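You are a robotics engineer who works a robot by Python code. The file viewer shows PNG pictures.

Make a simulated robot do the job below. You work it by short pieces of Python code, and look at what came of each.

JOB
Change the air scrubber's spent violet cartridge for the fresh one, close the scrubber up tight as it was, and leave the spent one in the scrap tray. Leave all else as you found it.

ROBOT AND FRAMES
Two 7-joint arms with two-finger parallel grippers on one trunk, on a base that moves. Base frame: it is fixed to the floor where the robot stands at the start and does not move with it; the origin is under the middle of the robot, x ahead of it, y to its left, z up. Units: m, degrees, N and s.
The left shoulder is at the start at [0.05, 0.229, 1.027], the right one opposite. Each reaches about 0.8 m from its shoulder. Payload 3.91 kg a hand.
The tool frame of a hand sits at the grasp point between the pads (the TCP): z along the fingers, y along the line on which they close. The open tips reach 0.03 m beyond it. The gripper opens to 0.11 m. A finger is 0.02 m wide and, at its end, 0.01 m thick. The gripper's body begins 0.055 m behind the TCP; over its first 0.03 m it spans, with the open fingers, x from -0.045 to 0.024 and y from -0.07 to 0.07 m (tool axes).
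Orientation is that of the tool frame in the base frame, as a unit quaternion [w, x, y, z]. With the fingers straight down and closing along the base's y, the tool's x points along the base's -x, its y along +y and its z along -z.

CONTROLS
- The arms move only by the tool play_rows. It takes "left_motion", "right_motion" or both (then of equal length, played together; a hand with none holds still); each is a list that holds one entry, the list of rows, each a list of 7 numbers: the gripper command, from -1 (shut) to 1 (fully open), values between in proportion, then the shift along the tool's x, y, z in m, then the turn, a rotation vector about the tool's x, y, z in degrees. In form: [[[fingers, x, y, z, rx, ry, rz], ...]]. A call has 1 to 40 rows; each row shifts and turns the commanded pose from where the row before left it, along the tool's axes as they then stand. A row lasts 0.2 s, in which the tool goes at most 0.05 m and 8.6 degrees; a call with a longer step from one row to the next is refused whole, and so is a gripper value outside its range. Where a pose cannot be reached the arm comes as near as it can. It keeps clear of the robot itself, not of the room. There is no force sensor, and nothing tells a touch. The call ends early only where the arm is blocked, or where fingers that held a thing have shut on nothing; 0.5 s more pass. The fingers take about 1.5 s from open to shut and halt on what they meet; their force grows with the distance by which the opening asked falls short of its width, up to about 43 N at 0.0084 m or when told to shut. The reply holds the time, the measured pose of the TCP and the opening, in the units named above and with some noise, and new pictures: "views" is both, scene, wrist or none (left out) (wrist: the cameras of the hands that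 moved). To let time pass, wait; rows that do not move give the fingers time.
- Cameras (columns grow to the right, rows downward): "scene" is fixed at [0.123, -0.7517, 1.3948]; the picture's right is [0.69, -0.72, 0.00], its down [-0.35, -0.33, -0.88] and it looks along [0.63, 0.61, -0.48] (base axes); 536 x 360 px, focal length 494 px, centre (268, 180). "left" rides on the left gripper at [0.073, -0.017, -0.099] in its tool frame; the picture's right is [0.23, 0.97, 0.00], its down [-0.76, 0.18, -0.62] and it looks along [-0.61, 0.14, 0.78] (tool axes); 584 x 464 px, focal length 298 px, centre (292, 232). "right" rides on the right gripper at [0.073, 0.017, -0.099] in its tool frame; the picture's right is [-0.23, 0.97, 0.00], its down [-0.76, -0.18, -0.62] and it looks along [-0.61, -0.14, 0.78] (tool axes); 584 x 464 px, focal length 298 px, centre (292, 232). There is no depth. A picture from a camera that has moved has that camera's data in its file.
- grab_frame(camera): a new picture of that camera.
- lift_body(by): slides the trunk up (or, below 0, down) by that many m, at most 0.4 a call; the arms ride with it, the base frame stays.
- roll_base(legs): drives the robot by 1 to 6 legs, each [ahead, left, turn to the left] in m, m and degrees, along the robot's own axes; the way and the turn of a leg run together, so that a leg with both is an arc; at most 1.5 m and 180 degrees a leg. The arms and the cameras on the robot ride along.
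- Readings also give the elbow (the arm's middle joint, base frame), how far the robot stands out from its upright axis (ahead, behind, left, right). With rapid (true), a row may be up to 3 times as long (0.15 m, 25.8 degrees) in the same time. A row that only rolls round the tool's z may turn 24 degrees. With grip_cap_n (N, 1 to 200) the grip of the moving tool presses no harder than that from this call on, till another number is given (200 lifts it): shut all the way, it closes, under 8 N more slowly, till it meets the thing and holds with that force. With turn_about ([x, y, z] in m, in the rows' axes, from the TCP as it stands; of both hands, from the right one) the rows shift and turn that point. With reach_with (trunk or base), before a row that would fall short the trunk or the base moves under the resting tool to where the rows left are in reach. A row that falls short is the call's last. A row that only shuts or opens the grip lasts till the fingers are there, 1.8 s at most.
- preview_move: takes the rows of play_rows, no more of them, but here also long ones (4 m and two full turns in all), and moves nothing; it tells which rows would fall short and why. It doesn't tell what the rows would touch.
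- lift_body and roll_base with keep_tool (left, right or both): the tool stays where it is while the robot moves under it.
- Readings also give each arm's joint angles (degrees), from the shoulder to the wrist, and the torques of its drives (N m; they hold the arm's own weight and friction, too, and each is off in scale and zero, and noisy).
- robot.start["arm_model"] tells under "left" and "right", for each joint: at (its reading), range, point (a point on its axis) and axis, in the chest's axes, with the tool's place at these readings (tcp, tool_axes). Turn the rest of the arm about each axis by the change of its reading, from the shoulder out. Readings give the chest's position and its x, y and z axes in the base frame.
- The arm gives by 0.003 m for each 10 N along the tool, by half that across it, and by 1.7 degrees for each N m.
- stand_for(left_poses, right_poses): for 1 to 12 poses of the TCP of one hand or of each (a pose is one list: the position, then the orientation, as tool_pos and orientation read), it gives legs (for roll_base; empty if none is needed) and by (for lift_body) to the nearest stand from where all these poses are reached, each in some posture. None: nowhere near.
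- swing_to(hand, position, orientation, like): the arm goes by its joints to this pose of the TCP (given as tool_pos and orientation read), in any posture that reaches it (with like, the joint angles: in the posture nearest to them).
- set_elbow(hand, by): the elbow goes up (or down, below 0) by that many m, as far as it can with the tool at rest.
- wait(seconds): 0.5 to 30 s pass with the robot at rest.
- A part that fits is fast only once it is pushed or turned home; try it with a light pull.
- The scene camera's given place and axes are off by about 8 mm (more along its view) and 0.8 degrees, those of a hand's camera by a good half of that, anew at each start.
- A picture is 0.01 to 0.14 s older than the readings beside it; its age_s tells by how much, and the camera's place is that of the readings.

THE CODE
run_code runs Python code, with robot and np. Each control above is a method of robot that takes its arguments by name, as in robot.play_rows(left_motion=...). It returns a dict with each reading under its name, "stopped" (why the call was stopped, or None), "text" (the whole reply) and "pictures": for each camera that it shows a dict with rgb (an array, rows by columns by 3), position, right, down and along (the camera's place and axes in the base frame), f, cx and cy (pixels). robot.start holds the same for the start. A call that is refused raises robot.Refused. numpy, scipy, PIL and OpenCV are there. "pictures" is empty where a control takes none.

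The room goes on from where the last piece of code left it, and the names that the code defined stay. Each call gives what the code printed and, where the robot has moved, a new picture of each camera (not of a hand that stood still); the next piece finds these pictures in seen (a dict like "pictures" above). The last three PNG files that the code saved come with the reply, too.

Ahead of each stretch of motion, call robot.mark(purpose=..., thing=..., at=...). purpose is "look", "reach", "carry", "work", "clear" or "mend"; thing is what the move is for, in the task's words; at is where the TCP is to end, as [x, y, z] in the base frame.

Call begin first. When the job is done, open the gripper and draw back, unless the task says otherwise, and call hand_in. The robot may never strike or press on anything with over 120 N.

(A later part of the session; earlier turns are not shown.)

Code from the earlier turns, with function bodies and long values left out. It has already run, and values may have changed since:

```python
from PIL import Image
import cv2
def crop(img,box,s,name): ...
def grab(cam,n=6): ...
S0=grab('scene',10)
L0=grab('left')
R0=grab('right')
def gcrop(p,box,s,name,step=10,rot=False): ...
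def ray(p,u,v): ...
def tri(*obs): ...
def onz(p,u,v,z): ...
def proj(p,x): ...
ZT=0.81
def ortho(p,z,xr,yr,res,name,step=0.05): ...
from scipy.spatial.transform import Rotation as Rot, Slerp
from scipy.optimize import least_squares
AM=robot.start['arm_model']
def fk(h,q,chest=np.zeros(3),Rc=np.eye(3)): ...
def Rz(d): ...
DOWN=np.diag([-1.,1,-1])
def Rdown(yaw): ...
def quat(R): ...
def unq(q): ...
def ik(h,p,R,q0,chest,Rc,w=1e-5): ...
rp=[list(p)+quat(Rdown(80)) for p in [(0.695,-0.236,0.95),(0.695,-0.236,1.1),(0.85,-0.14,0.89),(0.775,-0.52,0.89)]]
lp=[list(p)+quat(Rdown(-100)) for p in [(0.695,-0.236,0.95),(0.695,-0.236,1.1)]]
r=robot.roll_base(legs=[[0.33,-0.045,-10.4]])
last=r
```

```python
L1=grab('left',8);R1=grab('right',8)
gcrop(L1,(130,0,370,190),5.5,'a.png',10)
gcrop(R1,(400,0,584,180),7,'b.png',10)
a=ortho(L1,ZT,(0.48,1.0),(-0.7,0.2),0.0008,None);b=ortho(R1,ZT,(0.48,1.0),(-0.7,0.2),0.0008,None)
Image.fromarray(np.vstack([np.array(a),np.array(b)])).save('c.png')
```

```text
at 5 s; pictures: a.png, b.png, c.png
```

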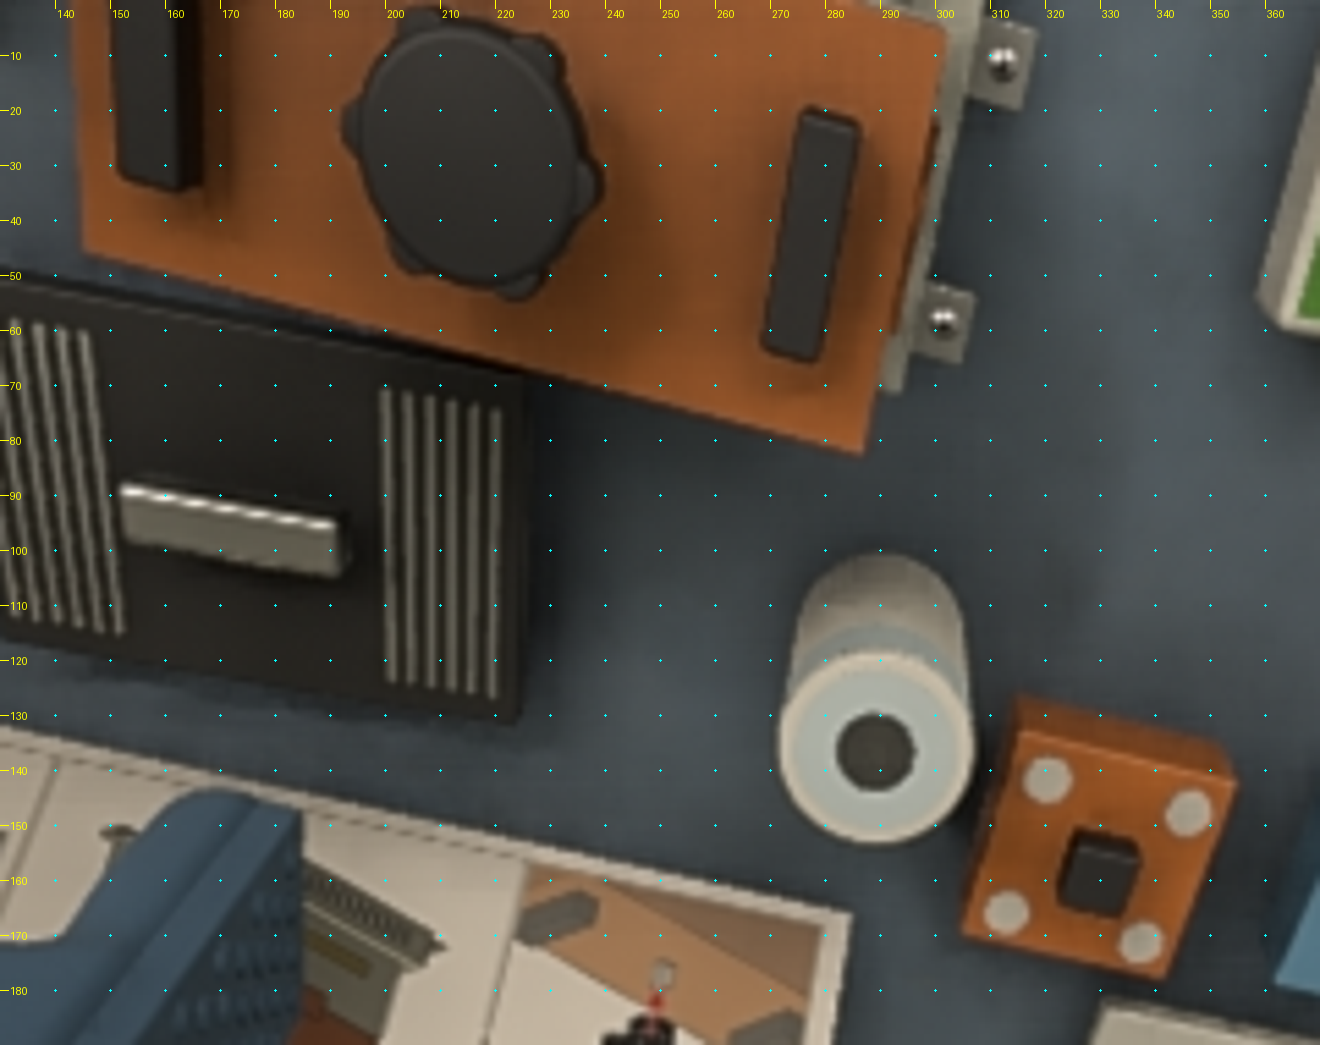

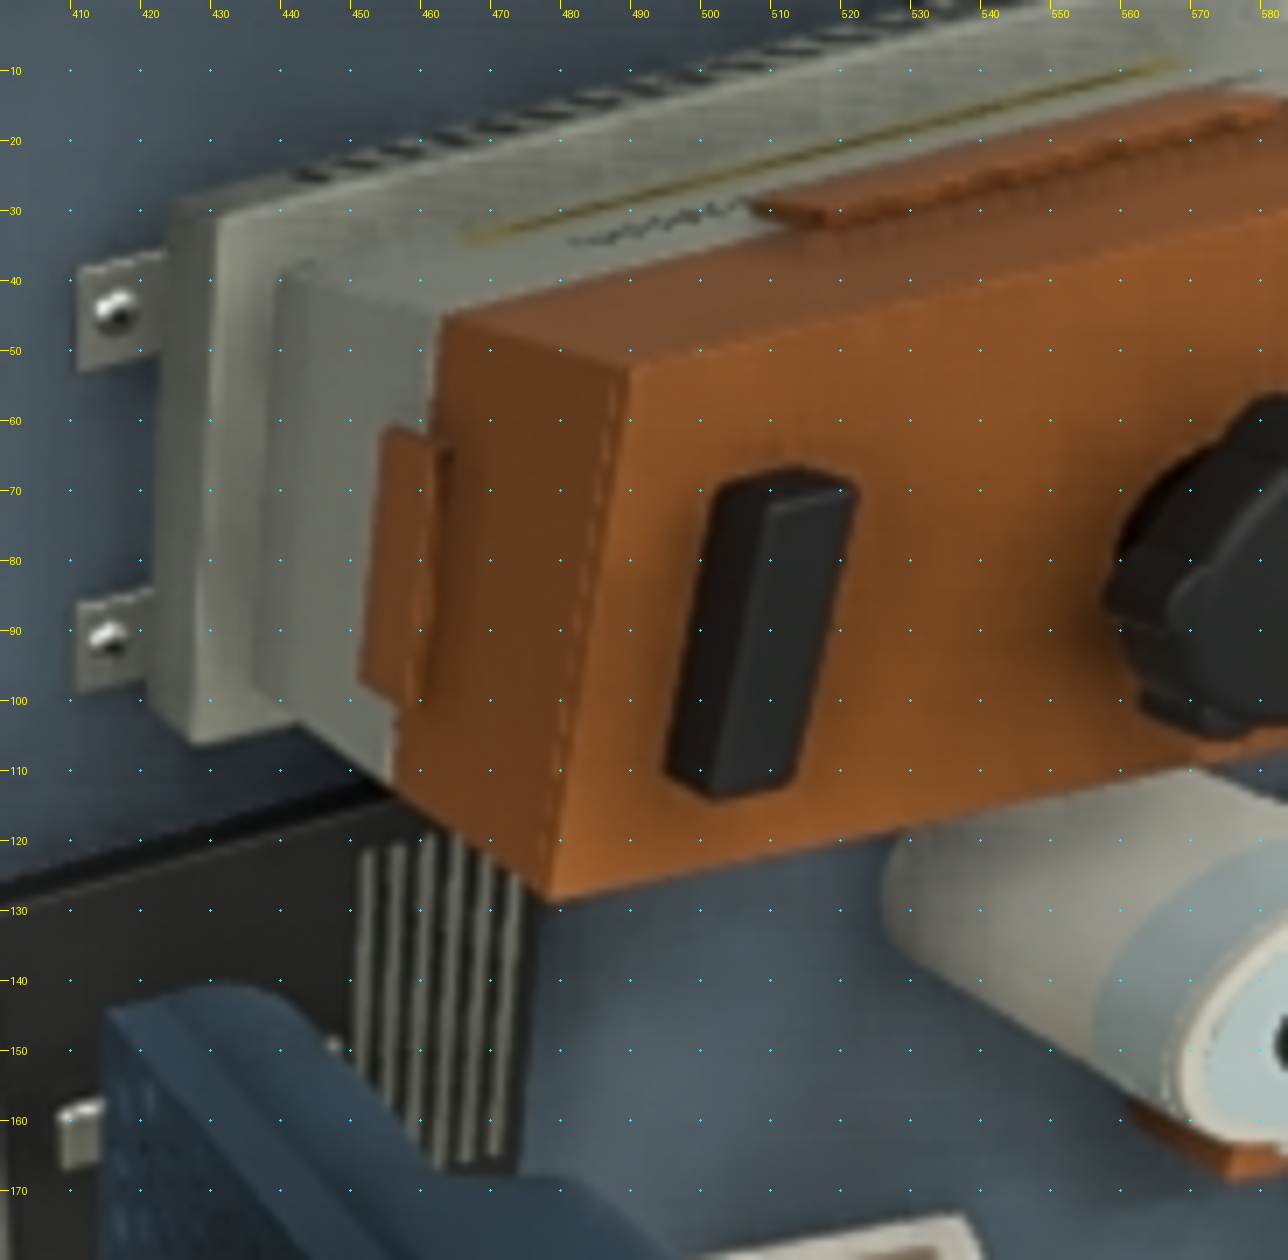

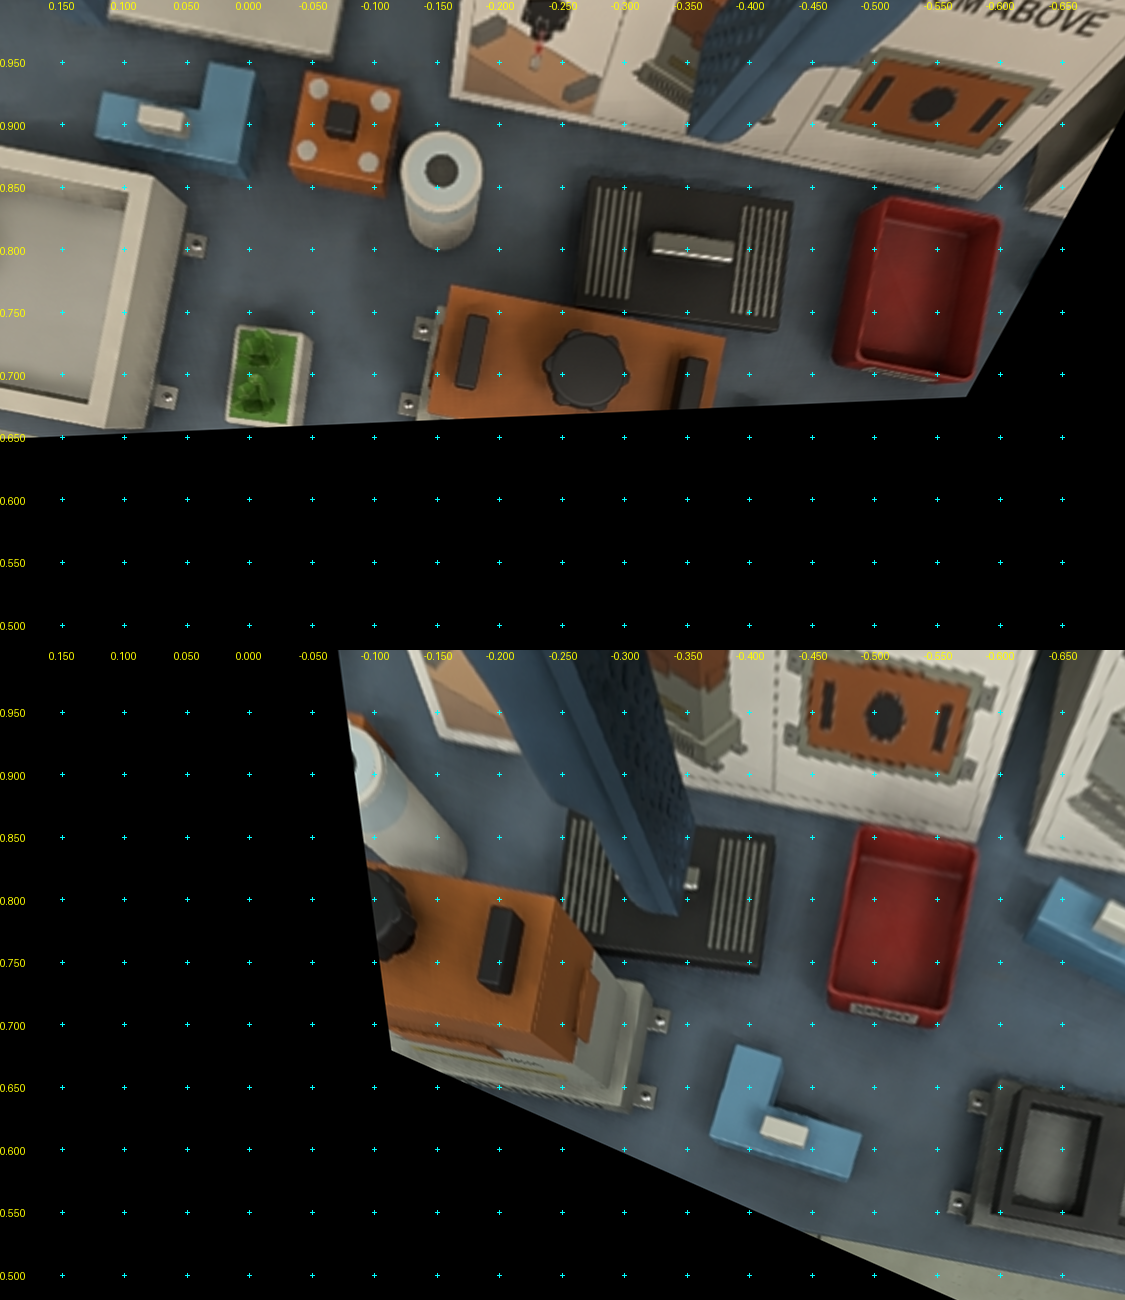

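```python
from PIL import ImageDraw
def pose(h,r=None):
    r=r or last
    return np.array(r[h+'_tool_pos']),unq(r[h+'_orientation'])
def zoom(p,box,s,marks=(),step=10):
    gcrop(p,box,s,'/tmp/_t.bmp',step);im=Image.open('/tmp/_t.bmp').copy();d=ImageDraw.Draw(im)
    for u,v in marks:
        X=(u-box[0])*s;Y=(v-box[1])*s;d.ellipse([X-2,Y-2,X+2,Y+2],outline=(255,0,0))
    return im
def hcat(ims):
    H=max(i.height for i in ims);o=Image.new('RGB',(sum(i.width for i in ims),H));x=0
    for i in ims:o.paste(i,(x,0));x+=i.width
    return o
def vcat(ims):
    W=max(i.width for i in ims);o=Image.new('RGB',(W,sum(i.height for i in ims)));y=0
    for i in ims:o.paste(i,(0,y));y+=i.height
    return o
rows=[]
for h,p,b1,b2 in [('left',L0,(140,130,200,190),(385,185,445,245)),('right',R0,(150,185,210,245),(400,130,460,190))]:
    t,R=pose(h,robot.start)
    pts=np.array([[x,y,0.03] for x in(-.01,.01) for y in(-.055,.055)])
    uv=proj(p,t+pts@R.T);print(h,uv, R.T@(p['position']-t),R.T@p['right'],R.T@p['down'],R.T@p['along'])
    rows.append(hcat([zoom(p,b1,10,uv),zoom(p,b2,10,uv)]))
vcat(rows).save('a.png')
print(last['left_orientation'],last['left_tool_pos'])
for i in range(4):
    f=robot.grab_frame(camera='left')['pictures']['left'];print(f['position'].tolist(),f['along'].tolist(),f['right'].tolist())
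```

```text
left [[180.831 185.465]
 [388.652 225.336]
 [180.699 147.488]
 [405.413 194.492]] [ 0.074 -0.018 -0.099] [0.224 0.975 0.   ] [-0.762  0.175 -0.624] [-0.608  0.14   0.781]
right [[198.84  227.106]
 [407.283 186.748]
 [182.233 196.373]
 [407.643 148.799]] [ 0.075  0.017 -0.098] [-0.227  0.974 -0.   ] [-0.761 -0.178 -0.624] [-0.607 -0.141  0.782]
[0.0, 0.094, 0.996, 0.0] [0.7329, -0.1519, 1.2489]
[0.6583, -0.1561, 1.3478] [0.6232, 0.026, -0.7816] [-0.0434, 0.9991, -0.0014]
[0.6583, -0.1561, 1.3478] [0.6232, 0.026, -0.7816] [-0.0434, 0.9991, -0.0014]
[0.6583, -0.1561, 1.3478] [0.6232, 0.026, -0.7816] [-0.0434, 0.9991, -0.0014]
[0.6583, -0.1561, 1.3478] [0.6232, 0.026, -0.7816] [-0.0434, 0.9991, -0.0014]
at 5 s; pictures: a.png
```

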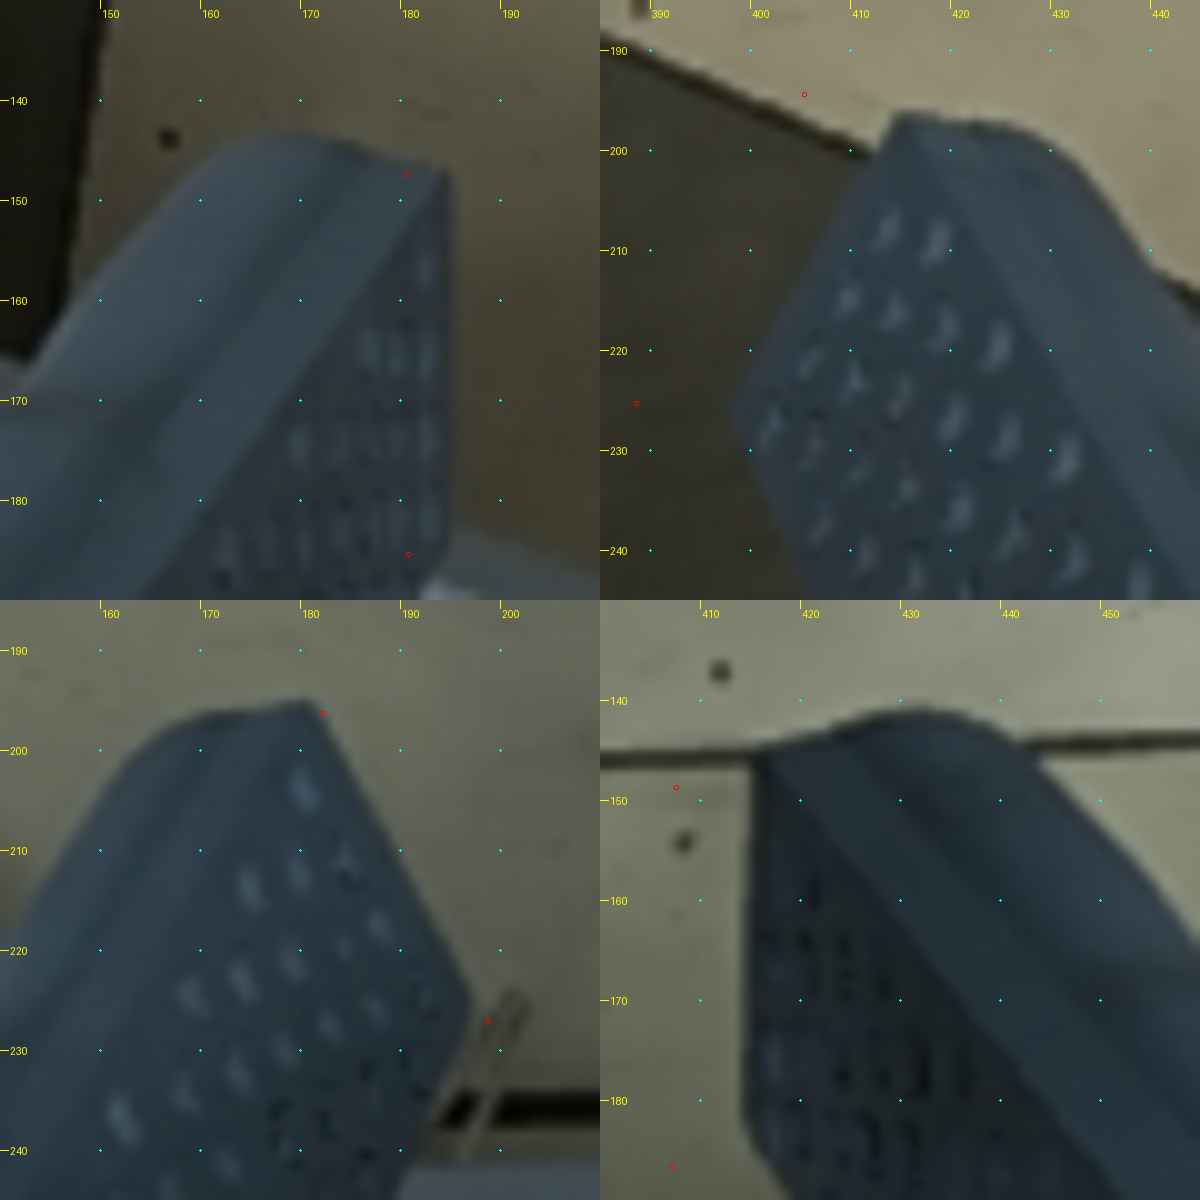

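```python
gcrop(L1,(0,0,200,200),6,'a.png',10)
gcrop(R1,(270,20,450,280),5.5,'b.png',10)
gcrop(L1,(290,0,480,250),5.5,'c.png',10)
```

```text
at 5 s; pictures: a.png, b.png, c.png
```

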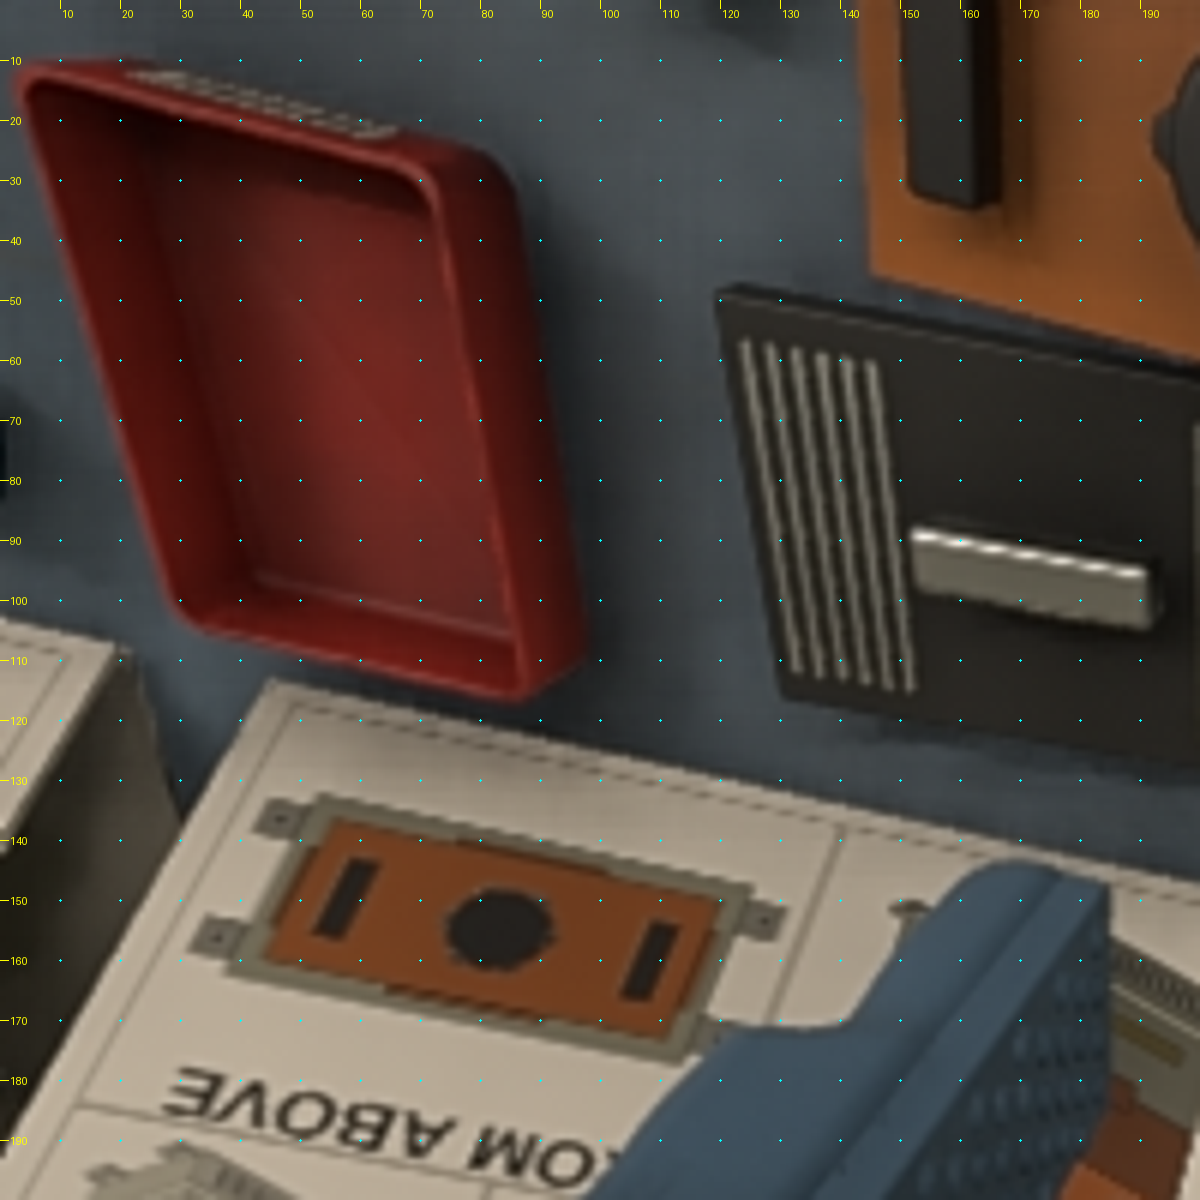

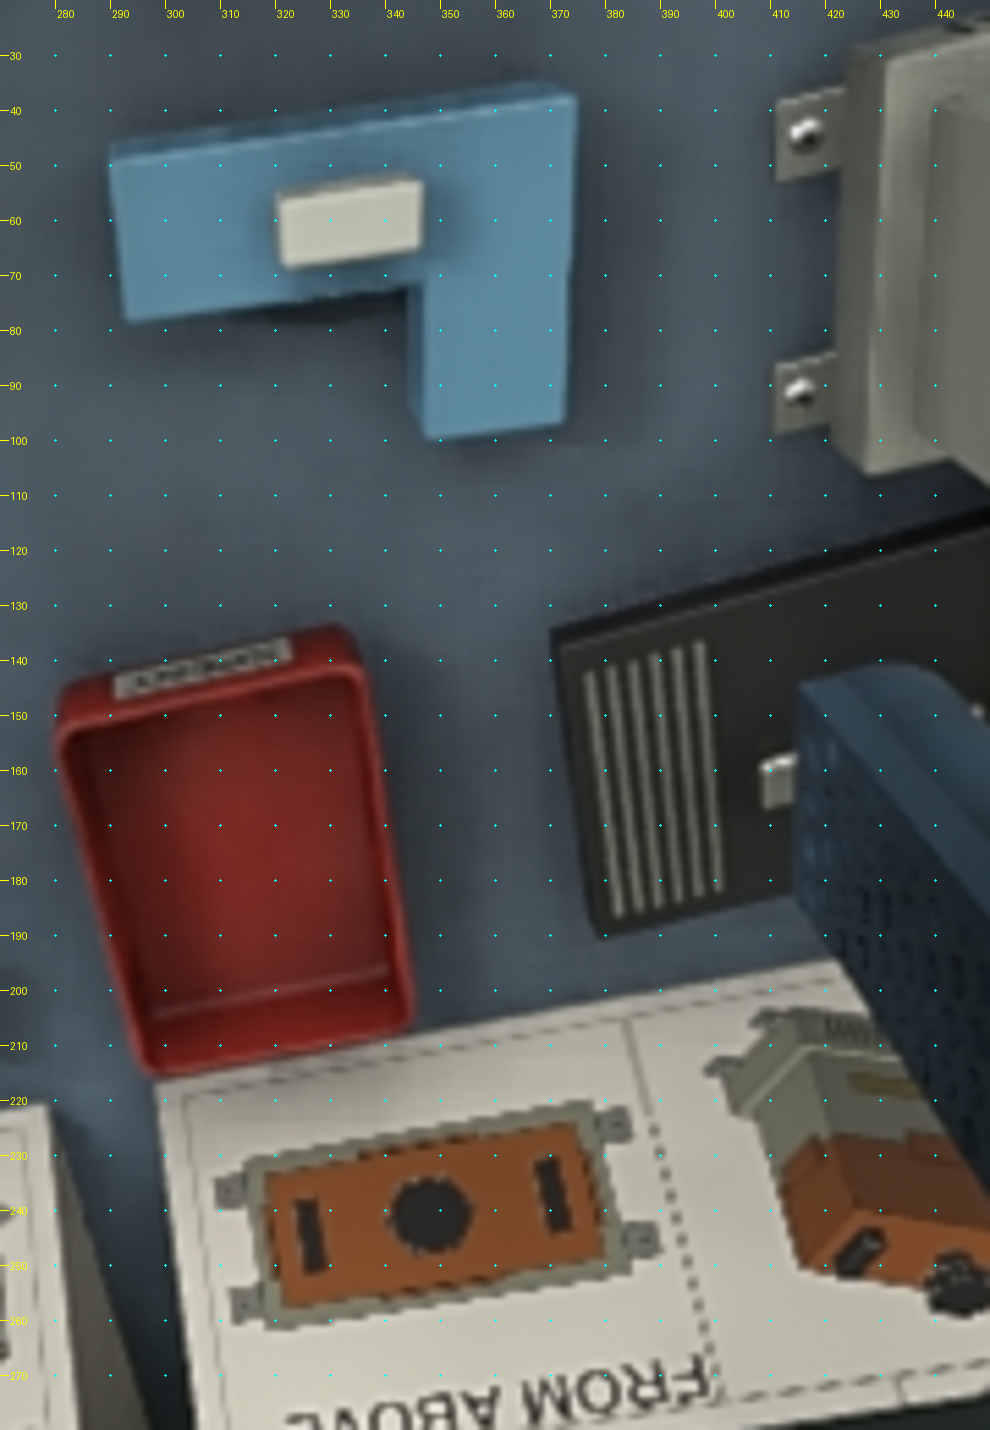

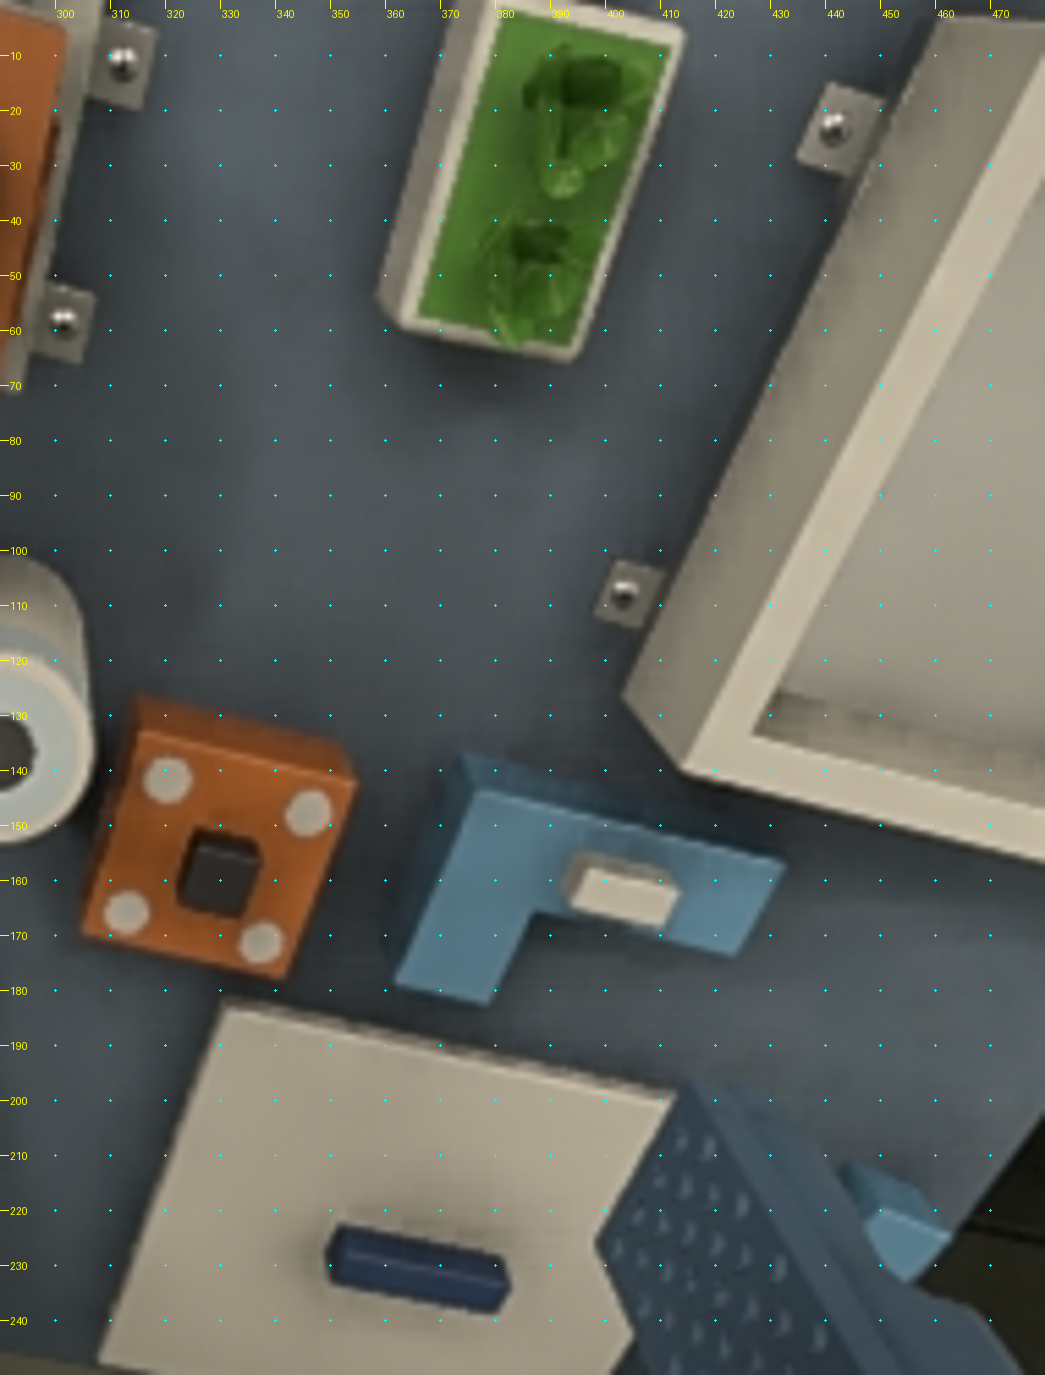

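```python
np.set_printoptions(precision=4)
V={'S0':('scene',S0),'L0':('left',L0),'R0':('right',R0),'L1':('left',L1),'R1':('right',R1)}
OBS={
'boltFR':dict(S0=(300.3,286.3),L0=(43,186.5),R0=(354,284),R1=(416.5,44.5)),
'boltBR':dict(S0=(327,272.8),R1=(415.5,91.3)),
'boltFL':dict(L0=(178.8,230.8),L1=(312.3,11.6)),
'boltBL':dict(L0=(172.3,256.3),L1=(301.5,58.6)),
'cFR':dict(S0=(292.5,208.3),R1=(489.8,52.7)),
'cBR':dict(S0=(326.7,195.3),R1=(478.7,129),L1=(145,45.3)),
'cFL':dict(S0=(241,172.5),L1=(302,5.3)),
'clFR':dict(S0=(292.5,238),L0=(13,229),R1=(463.2,45)),
'clBR':dict(S0=(325,224.5),R1=(455.5,112.8)),
'fresh':dict(S0=(299,172.8),L1=(289,136.6)),
'bb1':dict(S0=(185,200.5),L0=(292,254),L1=(441.6,23.3)),
'bb2':dict(S0=(231,185.5),L1=(403.4,108)),
'card_l':dict(S0=(328,195),L1=(285,166),R1=(538,173.5)),
'cardknob':dict(S0=(468.9,239.8),L1=(83.2,154.8),R1=(348.3,240.8)),
'cardb1':dict(S0=(496.5,268.4),L1=(46.8,136.4),R1=(311.8,236.4)),
'cardb2':dict(S0=(507.7,247.3),L1=(36.2,156),R1=(314.6,257.3)),
'cardb3':dict(S0=(434.3,232.8),L1=(127.3,153.3),R1=(381.6,224.4)),
'La':dict(S0=(313,298.5),R1=(374.8,37.3),R0=(317,288.5)),
'Lb':dict(S0=(354.5,342),R1=(290,49.3),R0=(244,286)),
'Lc':dict(S0=(372.3,333.3),R1=(292.8,78.5)),
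'Ld':dict(S0=(347.7,283.5),R1=(372.5,96.6)),
'Le':dict(S0=(360.7,295.3),R1=(347.2,100)),
'blkFR':dict(S0=(375.5,274.8),L1=(119,50),R1=(371.2,138.2)),
'blkBR':dict(S0=(410.5,252.7),L1=(130.3,116.3),R1=(378.3,190.7)),
'blkBL':dict(S0=(348.5,217.5),L1=(223.3,131.6),R1=(474,167.8)),
'box':dict(S0=(237.7,154.5),L1=(413.6,139.7)),
'lid':dict(S0=(255.8,145),L1=(413,199.3)),
'leg':dict(L0=(338,135),R0=(481,109)),
}
CAMT={}
for h,sg in(('left',-1),('right',1)):
    t,R=pose(h);p=L1 if h=='left' else R1
    CAMT[h]=dict(position=np.array([0.0732,0.017*sg,-0.099]),right=R.T@p['right'],down=R.T@p['down'],along=R.T@p['along'],f=p['f'],cx=p['cx'],cy=p['cy'])
    print(h,R.T@(p['position']-t))
    CAMT[h]['position']=R.T@(p['position']-t)
TIPS={'left':[((-.01,-.055),(184.6,185)),((-.01,.055),(398,226)),((.01,-.055),(185,147)),((.01,.055),(414.6,196))],
      'right':[((-.01,-.055),(197.5,226)),((-.01,.055),(414.3,183.5)),((.01,-.055),(181,195)),((.01,.055),(415,145))]}
def corr(p,c):
    M=np.array([p['right'],p['down'],p['along']]).T
    U,_,Vt=np.linalg.svd(M);M=U@Vt
    M2=M@Rot.from_rotvec(c[3:6]).as_matrix()
    q=dict(p);q['position']=np.array(p['position'])+M@c[:3];q['right'],q['down'],q['along']=M2.T
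    if len(c)>6:q['f']=p['f']*(1+c[6])
    return q
CI={'scene':0,'left':1,'right':2}
def ba(extra=None,sf=0.01,verbose=True):
    global CAL,PT,VC,VD
    names=list(OBS);vn=list(V)
    X0=np.array([tri(*[(V[k][1],*uv) for k,uv in OBS[n].items()])[0] if len(OBS[n])>1 else onz(V[list(OBS[n])[0]][1],*list(OBS[n].values())[0],0.95) for n in names])
    def unpack(x): return x[:21].reshape(3,7),x[21:23],x[23:23+6*len(vn)].reshape(-1,6),x[23+6*len(vn):].reshape(-1,3)
    def f(x,ret=False):
        C,tz,D,X=unpack(x);res=[];info=[]
        vc={k:corr(corr(V[k][1],D[i]),C[CI[V[k][0]]]) for i,k in enumerate(vn)}
        for n,xx in zip(names,X):
            for k,uv in OBS[n].items():
                e=proj(vc[k],xx)-uv;res.append(e/0.4);info.append((n,k,e))
        for h in TIPS:
            pc=corr(CAMT[h],C[CI[h]])
            for (a,b),uv in TIPS[h]:
                e=proj(pc,[a,b+np.sign(b)*tz[1],0.03+tz[0]])-uv;res.append(e/0.6);info.append(('tip',h,e))
        res.append(C[0]/np.array([.006,.006,.012,.01,.01,.01,sf]))
        for i in(1,2):res.append(C[i]/np.array([.003,.003,.005,.006,.006,.006,sf]))
        res.append(tz/np.array([.001,.0005]));res.append((D/np.array([.0005]*3+[.0015]*3)).ravel())
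        if extra: res.append(extra(dict(zip(names,X))))
        if ret:return vc,info
        return np.concatenate(res)
    x0=np.r_[np.zeros(23+6*len(vn)),X0.ravel()]
    s=least_squares(f,x0,loss='soft_l1',f_scale=2,x_scale=0.003)
    C,tz,D,X=unpack(s.x);CAL={k:C[i] for k,i in CI.items()};PT=dict(zip(names,X));VC,info=f(s.x,True)
    if verbose:
        print('cost',s.cost,'tip',tz);print(C)
        for n,k,e in info:
            if np.abs(e).max()>0.9:print('res',n,k,e)
ba()
for n in PT:print(n,PT[n])
```

```text
left [ 0.0725 -0.0181 -0.0989]
right [ 0.0724  0.017  -0.0977]
cost 47.523215460838955 tip [-0.0001  0.001 ]
[[-0.0022  0.0008 -0.0014  0.0047 -0.0054  0.0165  0.0045]
 [-0.0034 -0.0015  0.001  -0.0004 -0.0006  0.0006 -0.0043]
 [-0.0012  0.0007  0.0009  0.0072 -0.0043 -0.0005  0.0024]]
res card_l S0 [-0.9732 -0.0604]
res lid S0 [ 4.8428 -0.1241]
boltFR [ 0.6362 -0.3223  0.8213]
boltBR [ 0.6957 -0.3336  0.8215]
boltFL [ 0.6745 -0.1316  0.8219]
boltBL [ 0.7332 -0.1429  0.8233]
cFR [ 0.6348 -0.3039  0.973 ]
cBR [ 0.7065 -0.3167  0.9717]
cFL [ 0.6652 -0.1503  0.9726]
clFR [ 0.6367 -0.3015  0.9124]
clBR [ 0.7081 -0.3156  0.911 ]
fresh [ 0.8218 -0.1581  0.9136]
bb1 [0.6802 0.0564 0.8238]
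bb2 [0.7992 0.0343 0.821 ]
card_l [ 0.9149 -0.1637  0.8221]
cardknob [ 0.8818 -0.5022  0.8766]
cardb1 [ 0.8596 -0.5633  0.8587]
cardb2 [ 0.8793 -0.5672  0.8937]
cardb3 [ 0.884  -0.4374  0.8597]
La [ 0.6017 -0.3765  0.8493]
Lb [ 0.5705 -0.4782  0.8507]
Lc [ 0.6024 -0.488   0.8503]
Ld [ 0.6682 -0.3965  0.85  ]
Le [ 0.6577 -0.4298  0.8514]
blkFR [ 0.7307 -0.4118  0.839 ]
blkBR [ 0.8268 -0.4241  0.8389]
blkBL [ 0.8459 -0.2711  0.8406]
box [0.8268 0.0371 0.892 ]
lid [0.9547 0.0864 0.8584]
leg [ 0.7389  0.2637 -0.0021]
at 5 s; pictures: none, as the robot has not moved
```

```python
del OBS['lid']
import inspect
TZP=np.array([.002,.003])
def ba(extra=None,sf=0.004,verbose=True):
    global CAL,PT,VC,VD
    names=list(OBS);vn=list(V)
    X0=np.array([tri(*[(V[k][1],*uv) for k,uv in OBS[n].items()])[0] for n in names])
    def unpack(x): return x[:21].reshape(3,7),x[21:23],x[23:23+6*len(vn)].reshape(-1,6),x[23+6*len(vn):].reshape(-1,3)
    def f(x,ret=False):
        C,tz,D,X=unpack(x);res=[];info=[]
        vc={k:corr(corr(V[k][1],D[i]),C[CI[V[k][0]]]) for i,k in enumerate(vn)}
        for n,xx in zip(names,X):
            for k,uv in OBS[n].items():
                e=proj(vc[k],xx)-uv;res.append(e/0.4);info.append((n,k,e))
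        for h in TIPS:
            pc=corr(CAMT[h],C[CI[h]])
            for (a,b),uv in TIPS[h]:
                e=proj(pc,[a,b+np.sign(b)*tz[1],0.03+tz[0]])-uv;res.append(e/0.6);info.append(('tip',h,e))
        res.append(C[0]/np.array([.006,.006,.012,.01,.01,.01,sf]))
        for i in(1,2):res.append(C[i]/np.array([.003,.003,.005,.006,.006,.006,sf]))
        res.append(tz/TZP);res.append((D/np.array([.0006]*3+[.0012]*3)).ravel())
        if extra: res.append(extra(dict(zip(names,X))))
        if ret:return vc,info
        return np.concatenate(res)
    x0=np.r_[np.zeros(23+6*len(vn)),X0.ravel()]
    s=least_squares(f,x0,loss='soft_l1',f_scale=2,x_scale=0.003)
    C,tz,D,X=unpack(s.x);CAL={k:C[i] for k,i in CI.items()};PT=dict(zip(names,X));VC,info=f(s.x,True)
    if verbose:
        print('cost',s.cost,'tip',tz);print(C)
        for n,k,e in info:
            if np.abs(e).max()>0.9:print('res',n,k,e)
CAMT['left']['position']=np.array([0.0732,-0.0172,-0.0988]);CAMT['right']['position']=np.array([0.0732,0.0172,-0.0988])
def level(X):
    o=[]
    for g in (['boltFR','boltBR','boltFL','boltBL','bb1','bb2'],['cFR','cBR','cFL'],['La','Lb','Lc','Ld','Le'],['blkFR','blkBR','blkBL'],['clFR','clBR']):
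        z=np.array([X[n][2] for n in g]);o+=list((z-z.mean())/0.0003)
    o+=list((X['cFR']-X['clFR'])[:2]/0.0005)+list((X['cBR']-X['clBR'])[:2]/0.0005)+[X['leg'][2]/0.005]
    return np.array(o)
ba(level)
for n in PT:print(n,PT[n])
zc=PT['cFR'][2]
cBL=onz(VC['L1'],287,82.8,zc);print(cBL)
C0=(PT['cFR']+PT['cBR']+PT['cFL']+cBL)/4;print('centre',C0,(PT['boltFR']+PT['boltBR']+PT['boltFL']+PT['boltBL'])/4)
d=(PT['cFL']-PT['cFR']+cBL-PT['cBR'])/2;print(np.linalg.norm(d),np.degrees(np.arctan2(d[0],d[1])),np.linalg.norm(PT['cBR']-PT['cFR']+cBL-PT['cFL'])/2)
d=(PT['boltFL']-PT['boltFR']+PT['boltBL']-PT['boltBR'])/2;print(np.degrees(np.arctan2(d[0],d[1])))
print('knob top',tri((VC['S0'],281.7,169),(VC['L1'],215,28.5)))
for z in np.arange(0.97,1.015,0.005):print(round(z,3),proj(VC['S0'],[C0[0],C0[1],z]))
ortho(VC['L1'],1.0,(0.645,0.725),(-0.27,-0.19),0.0001,'a.png',0.01)
gcrop(S0,(260,155,320,200),18,'b.png',5)
```

```text
cost 30.88585226648349 tip [0.0001 0.0019]
[[-0.0027  0.0005  0.0015  0.0045 -0.0042  0.0145  0.0018]
 [-0.0037 -0.0006 -0.0015  0.0015 -0.0049  0.0008  0.0005]
 [-0.0006  0.0006  0.0005  0.0055 -0.0085 -0.0013  0.0004]]
boltFR [ 0.6352 -0.3241  0.8236]
boltBR [ 0.6947 -0.3354  0.8236]
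boltFL [ 0.674  -0.1336  0.8236]
boltBL [ 0.733  -0.1452  0.8236]
cFR [ 0.6352 -0.3041  0.9729]
cBR [ 0.7056 -0.3182  0.973 ]
cFL [ 0.6647 -0.1517  0.973 ]
clFR [ 0.6356 -0.3034  0.9145]
clBR [ 0.7058 -0.318   0.9145]
fresh [ 0.821  -0.1601  0.915 ]
bb1 [0.6805 0.0544 0.8237]
bb2 [0.7984 0.0309 0.8235]
card_l [ 0.9136 -0.1664  0.8238]
cardknob [ 0.8797 -0.5034  0.8793]
cardb1 [ 0.8575 -0.5643  0.8617]
cardb2 [ 0.877  -0.5681  0.8967]
cardb3 [ 0.8821 -0.4389  0.8622]
La [ 0.6006 -0.378   0.8523]
Lb [ 0.5699 -0.4793  0.8525]
Lc [ 0.6017 -0.489   0.8524]
Ld [ 0.6671 -0.398   0.8524]
Le [ 0.6573 -0.4308  0.8525]
blkFR [ 0.7293 -0.4133  0.8416]
blkBR [ 0.825  -0.4256  0.8416]
blkBL [ 0.845  -0.273   0.8417]
box [0.8266 0.0345 0.8928]
leg [0.7392 0.2575 0.0002]
[ 0.7362 -0.1646  0.9729]
centre [ 0.6854 -0.2346  0.9729] [ 0.6842 -0.2346  0.8236]
0.1559150246779968 11.130249647199344 0.0722271266039045
11.43691452561446
knob top (array([ 0.6851, -0.235 ,  1.0015]), [0.0001, 0.0001])
0.97 [281.7298 184.7593]
0.975 [281.7248 182.2698]
0.98 [281.7198 179.7666]
0.985 [281.7148 177.2496]
0.99 [281.7097 174.7188]
0.995 [281.7046 172.1738]
1.0 [281.6995 169.6148]
1.005 [281.6944 167.0415]
1.01 [281.6892 164.4538]
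at 5 s; pictures: a.png, b.png
```

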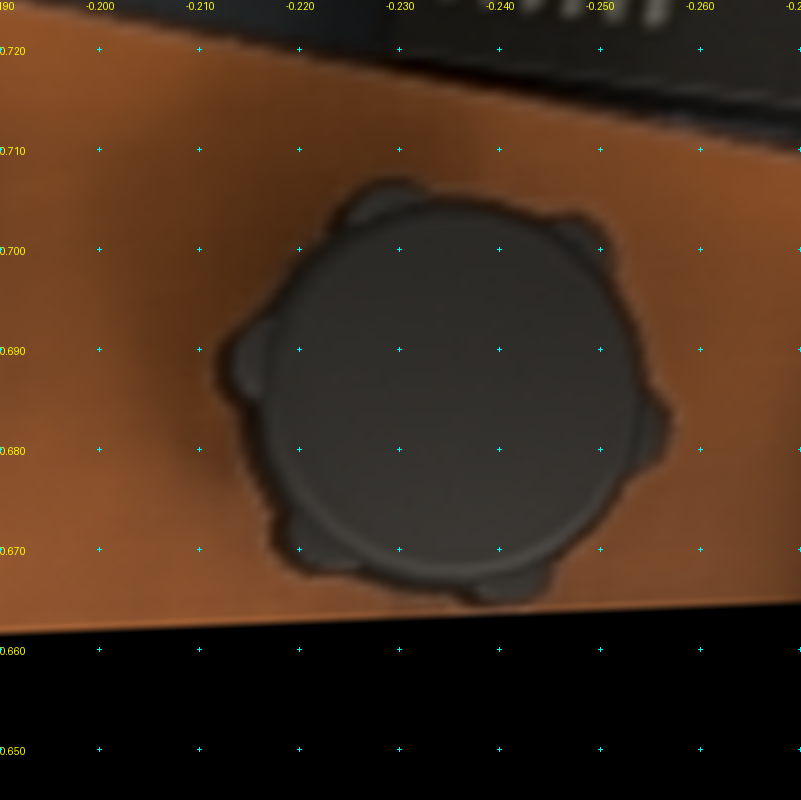

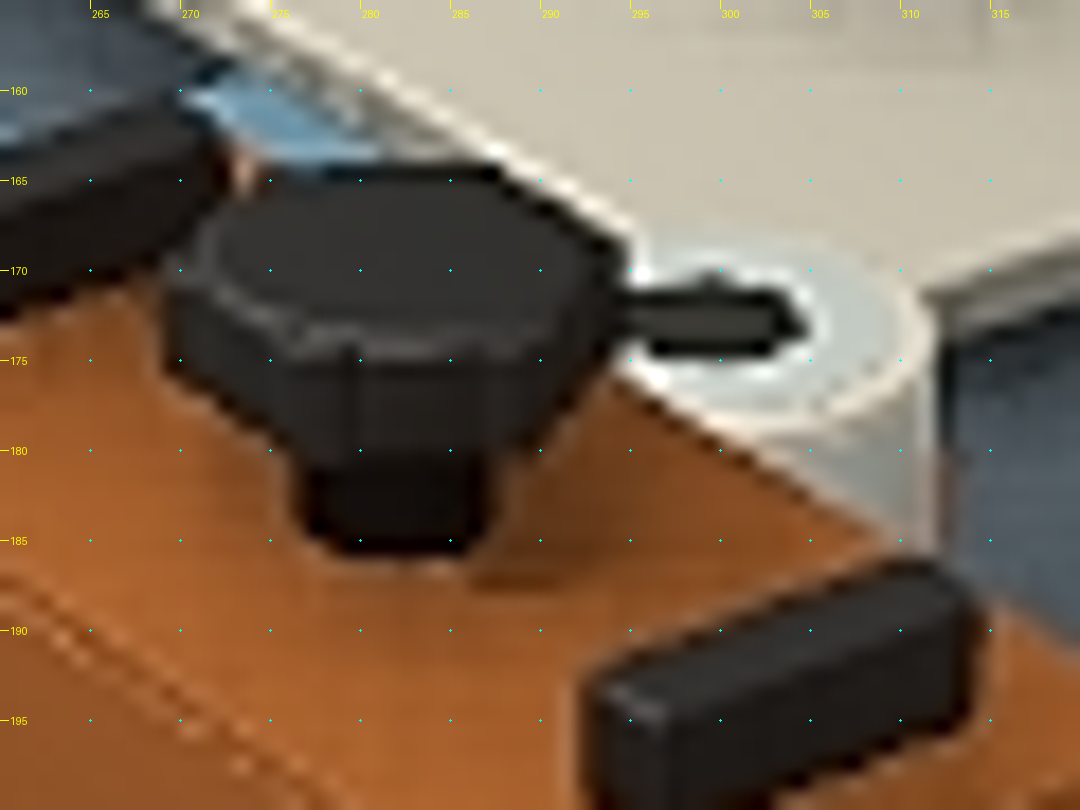

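```python
CMD={h:dict(p=pose(h)[0],R=pose(h)[1],g=0.11) for h in('left','right')}
def Rfromcam(h,p):
    M=np.array([p['right'],p['down'],p['along']]).T;c=CAMT[h];N=np.array([c['right'],c['down'],c['along']]).T
    U,_,Vt=np.linalg.svd(M@N.T);return U@Vt
def dense(p0,R0,g0,wps,blend):
    # wps: dicts p, R, g, v (m per row)
    P=[np.array(p0)];Rs=[R0];G=[g0];Vs=[]
    for w in wps:
        P.append(np.array(w.get('p',P[-1]),float));Rs.append(w.get('R',Rs[-1]));G.append(w.get('g',G[-1]));Vs.append(w.get('v',0.04))
    n=len(wps);U=np.linspace(0,n,200*n+1)
    pos=np.stack([np.interp(U,range(n+1),[p[i] for p in P]) for i in range(3)],-1)
    for k in range(1,n):
        l0=np.linalg.norm(P[k]-P[k-1]);l1=np.linalg.norm(P[k+1]-P[k]);b=wps[k-1].get('b',blend)
        if min(l0,l1)<1e-5 or b<=0:continue
        f0=min(0.5,b/l0);f1=min(0.5,b/l1);A=P[k]+(P[k-1]-P[k])*f0;B=P[k]+(P[k+1]-P[k])*f1
        m=(U>=k-f0)&(U<=k+f1);t=np.interp(U[m],[k-f0,k,k+f1],[0,.5,1])[:,None]
        pos[m]=(1-t)**2*A+2*t*(1-t)*P[k]+t**2*B
    sl=Slerp(range(n+1),Rot.from_matrix(np.array(Rs)));rot=sl(U);g=np.interp(U,range(n+1),G)
    v=np.array(Vs)[np.minimum(U[:-1].astype(int),n-1)]
    dt=np.maximum(np.linalg.norm(np.diff(pos,axis=0),axis=1)/v,np.degrees((rot[:-1].inv()*rot[1:]).magnitude())/8.0)
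    dt=np.maximum(dt,np.abs(np.diff(g))/0.02)+1e-9
    return U,np.r_[0,np.cumsum(dt)],pos,sl,g
def ease(N,T):
    t=np.linspace(0,N,N*20+1);a=min(1.5,N/2);v=np.minimum(1,np.minimum(t,N-t)/a);s=np.r_[0,np.cumsum((v[1:]+v[:-1])/2)];return (s/s[-1]*T)[20::20]
def mkrows(plan,blend=0.03):
    D={h:dense(CMD[h]['p'],CMD[h]['R'],CMD[h]['g'],w,blend) for h,w in plan.items()}
    N=max(int(np.ceil(d[1][-1]+1.5)) for d in D.values());out={};poses={}
    for h,(U,T,pos,sl,g) in D.items():
        u=np.clip(np.interp(ease(N,T[-1]),T,U),0,U[-1]);p,R=CMD[h]['p'],CMD[h]['R'];rows=[];ps=[]
        for ui in u:
            pn=np.array([np.interp(ui,U,pos[:,i]) for i in range(3)]);Rn=sl(ui).as_matrix();gn=float(np.interp(ui,U,g))
            rows.append([float(np.clip(gn/0.055-1,-1,1))]+[float(x) for x in R.T@(pn-p)]+[float(x) for x in Rot.from_matrix(R.T@Rn).as_rotvec(degrees=True)]);p,R=pn,Rn;ps.append(dict(p=p,R=R,g=gn))
        out[h]=rows;poses[h]=ps
    return out,poses
def yawof(R): return np.degrees(np.arctan2(-R[0,1],R[1,1]))
def show(r,hs=('left','right')):
    print('t',r['t'],'stopped',r['stopped'],'chest',r['chest position'])
    for h in hs:
        p,R=pose(h,r);print(h,p,'err mm',((p-CMD[h]['p'])*1000).round(1),'yaw %.1f'%yawof(R),'rot err',Rot.from_matrix(R@CMD[h]['R'].T).as_rotvec(degrees=True).round(2),'gap',r[h+'_finger_gap'],'\n   q',r[h+'_joint angles'],'tau',r[h+'_joint torques'],'elbow',r[h+'_elbow'])
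LOG=[]
def go(blend=0.03,preview=False,**kw):
    global last
    plan={h:kw.pop(h) for h in('left','right') if h in kw}
    rows,poses=mkrows(plan,blend);N=len(next(iter(rows.values())))
    if preview:
        print(N,robot.preview_move(**{h+'_motion':[rows[h][:40]] for h in rows})['text']);return
    for i in range(0,N,40):
        r=robot.play_rows(**{h+'_motion':[rows[h][i:i+40]] for h in rows},**kw);last=r;LOG.append(r)
        for h in rows:CMD[h]=dict(poses[h][min(N,i+40)-1])
        if r['stopped']:print(r['text']);break
    print('rows',N);show(r,list(plan));return r
def raw(h,rows,**kw):
    global last
    r=robot.play_rows(**{h+'_motion':[[[float(x) for x in w] for w in rows]]},**kw);last=r;LOG.append(r)
    c=CMD[h]
    for w in rows:
        c=dict(p=c['p']+c['R']@np.array(w[1:4]),R=c['R']@Rot.from_rotvec(w[4:7],degrees=True).as_matrix(),g=(w[0]+1)*0.055)
    CMD[h]=c
    if r['stopped']:print(r['text'])
    show(r,[h]);return r
def grip(h,gap,**kw): return raw(h,[[gap/0.055-1,0,0,0,0,0,0]],**kw)
def cam(name,n=4):
    p=grab(name,n);return p,corr(p,CAL[name])
K=np.array([0.6852,-0.2347]);ZT=0.819
CMD['left']['R']=Rdown(-10.72);CMD['right']['R']=Rdown(-10.68)
go(left=[dict(p=[*K,1.06],R=Rdown(-38.4),g=0.066)],preview=True)
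ch=np.array(last['chest position']);Rc=np.array(last['chest axes']).T
for y in(-38.4,):
    print(ik('left',np.r_[K,1.012],Rdown(y),np.array(last['left_joint angles']),ch,Rc))
print(yawof(Rfromcam('left',L1)),yawof(Rfromcam('left',L0)),CAMT)
```

```text
7 every row is in reach
(array([  96.279 ,    0.1819,  -92.225 ,   89.0673,  -83.7009,   87.9073, -119.074 ]), np.float64(1.0211880944382037e-06))
-10.782926781765607 -0.21383034403678663 {'left': {'position': array([ 0.0732, -0.0172, -0.0988]), 'right': array([0.2296, 0.9733, 0.0014]), 'down': array([-0.7606,  0.1803, -0.6238]), 'along': array([-0.6073,  0.1421,  0.7816]), 'f': 297.9, 'cx': 292.0, 'cy': 232.0}, 'right': {'position': array([ 0.0732,  0.0172, -0.0988]), 'right': array([-0.2277,  0.9738,  0.0004]), 'down': array([-0.7628, -0.1781, -0.6216]), 'along': array([-0.6052, -0.1419,  0.7834]), 'f': 297.9, 'cx': 292.0, 'cy': 232.0}}
at 5 s; pictures: scene
```

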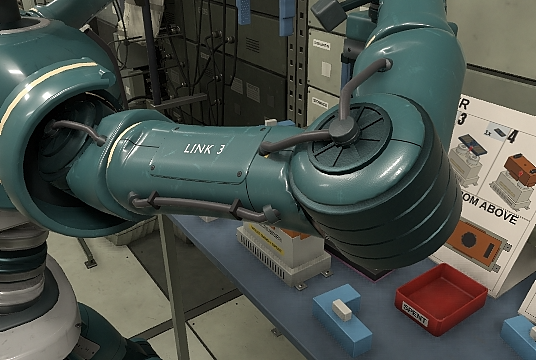

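```python
robot.mark(purpose='reach',thing='scrubber knob',at=[0.6852,-0.2347,1.013])
r=go(left=[dict(p=[*K,1.05],R=Rdown(-38.4),g=0.066)])
L2,L2c=cam('left')
hcat([ortho(L2c,1.001,(0.645,0.725),(-0.275,-0.195),0.00012,None,0.01),ortho(L2c,0.973,(0.585,0.785),(-0.335,-0.135),0.0003,None,0.02)]).save('a.png')
gcrop(L2,(100,20,500,320),3.4,'b.png',20)
```

```text
rows 8
t 7.2 stopped None chest [0.3232, -0.0756, 1.1781]
left [ 0.6836 -0.2338  1.0502] err mm [-1.6  0.9  0.2] yaw -38.4 rot err [ 0.25  0.03 -0.03] gap 0.0651 
   q [102.2, 0.0, -91.7, 88.1, -77.7, 88.8, -120.0] tau [13.41, 2.23, 6.65, -0.74, 0.06, 0.03, 0.13] elbow [0.7088, 0.0673, 1.2416]
at 7 s; pictures: scene, left, a.png, b.png
```

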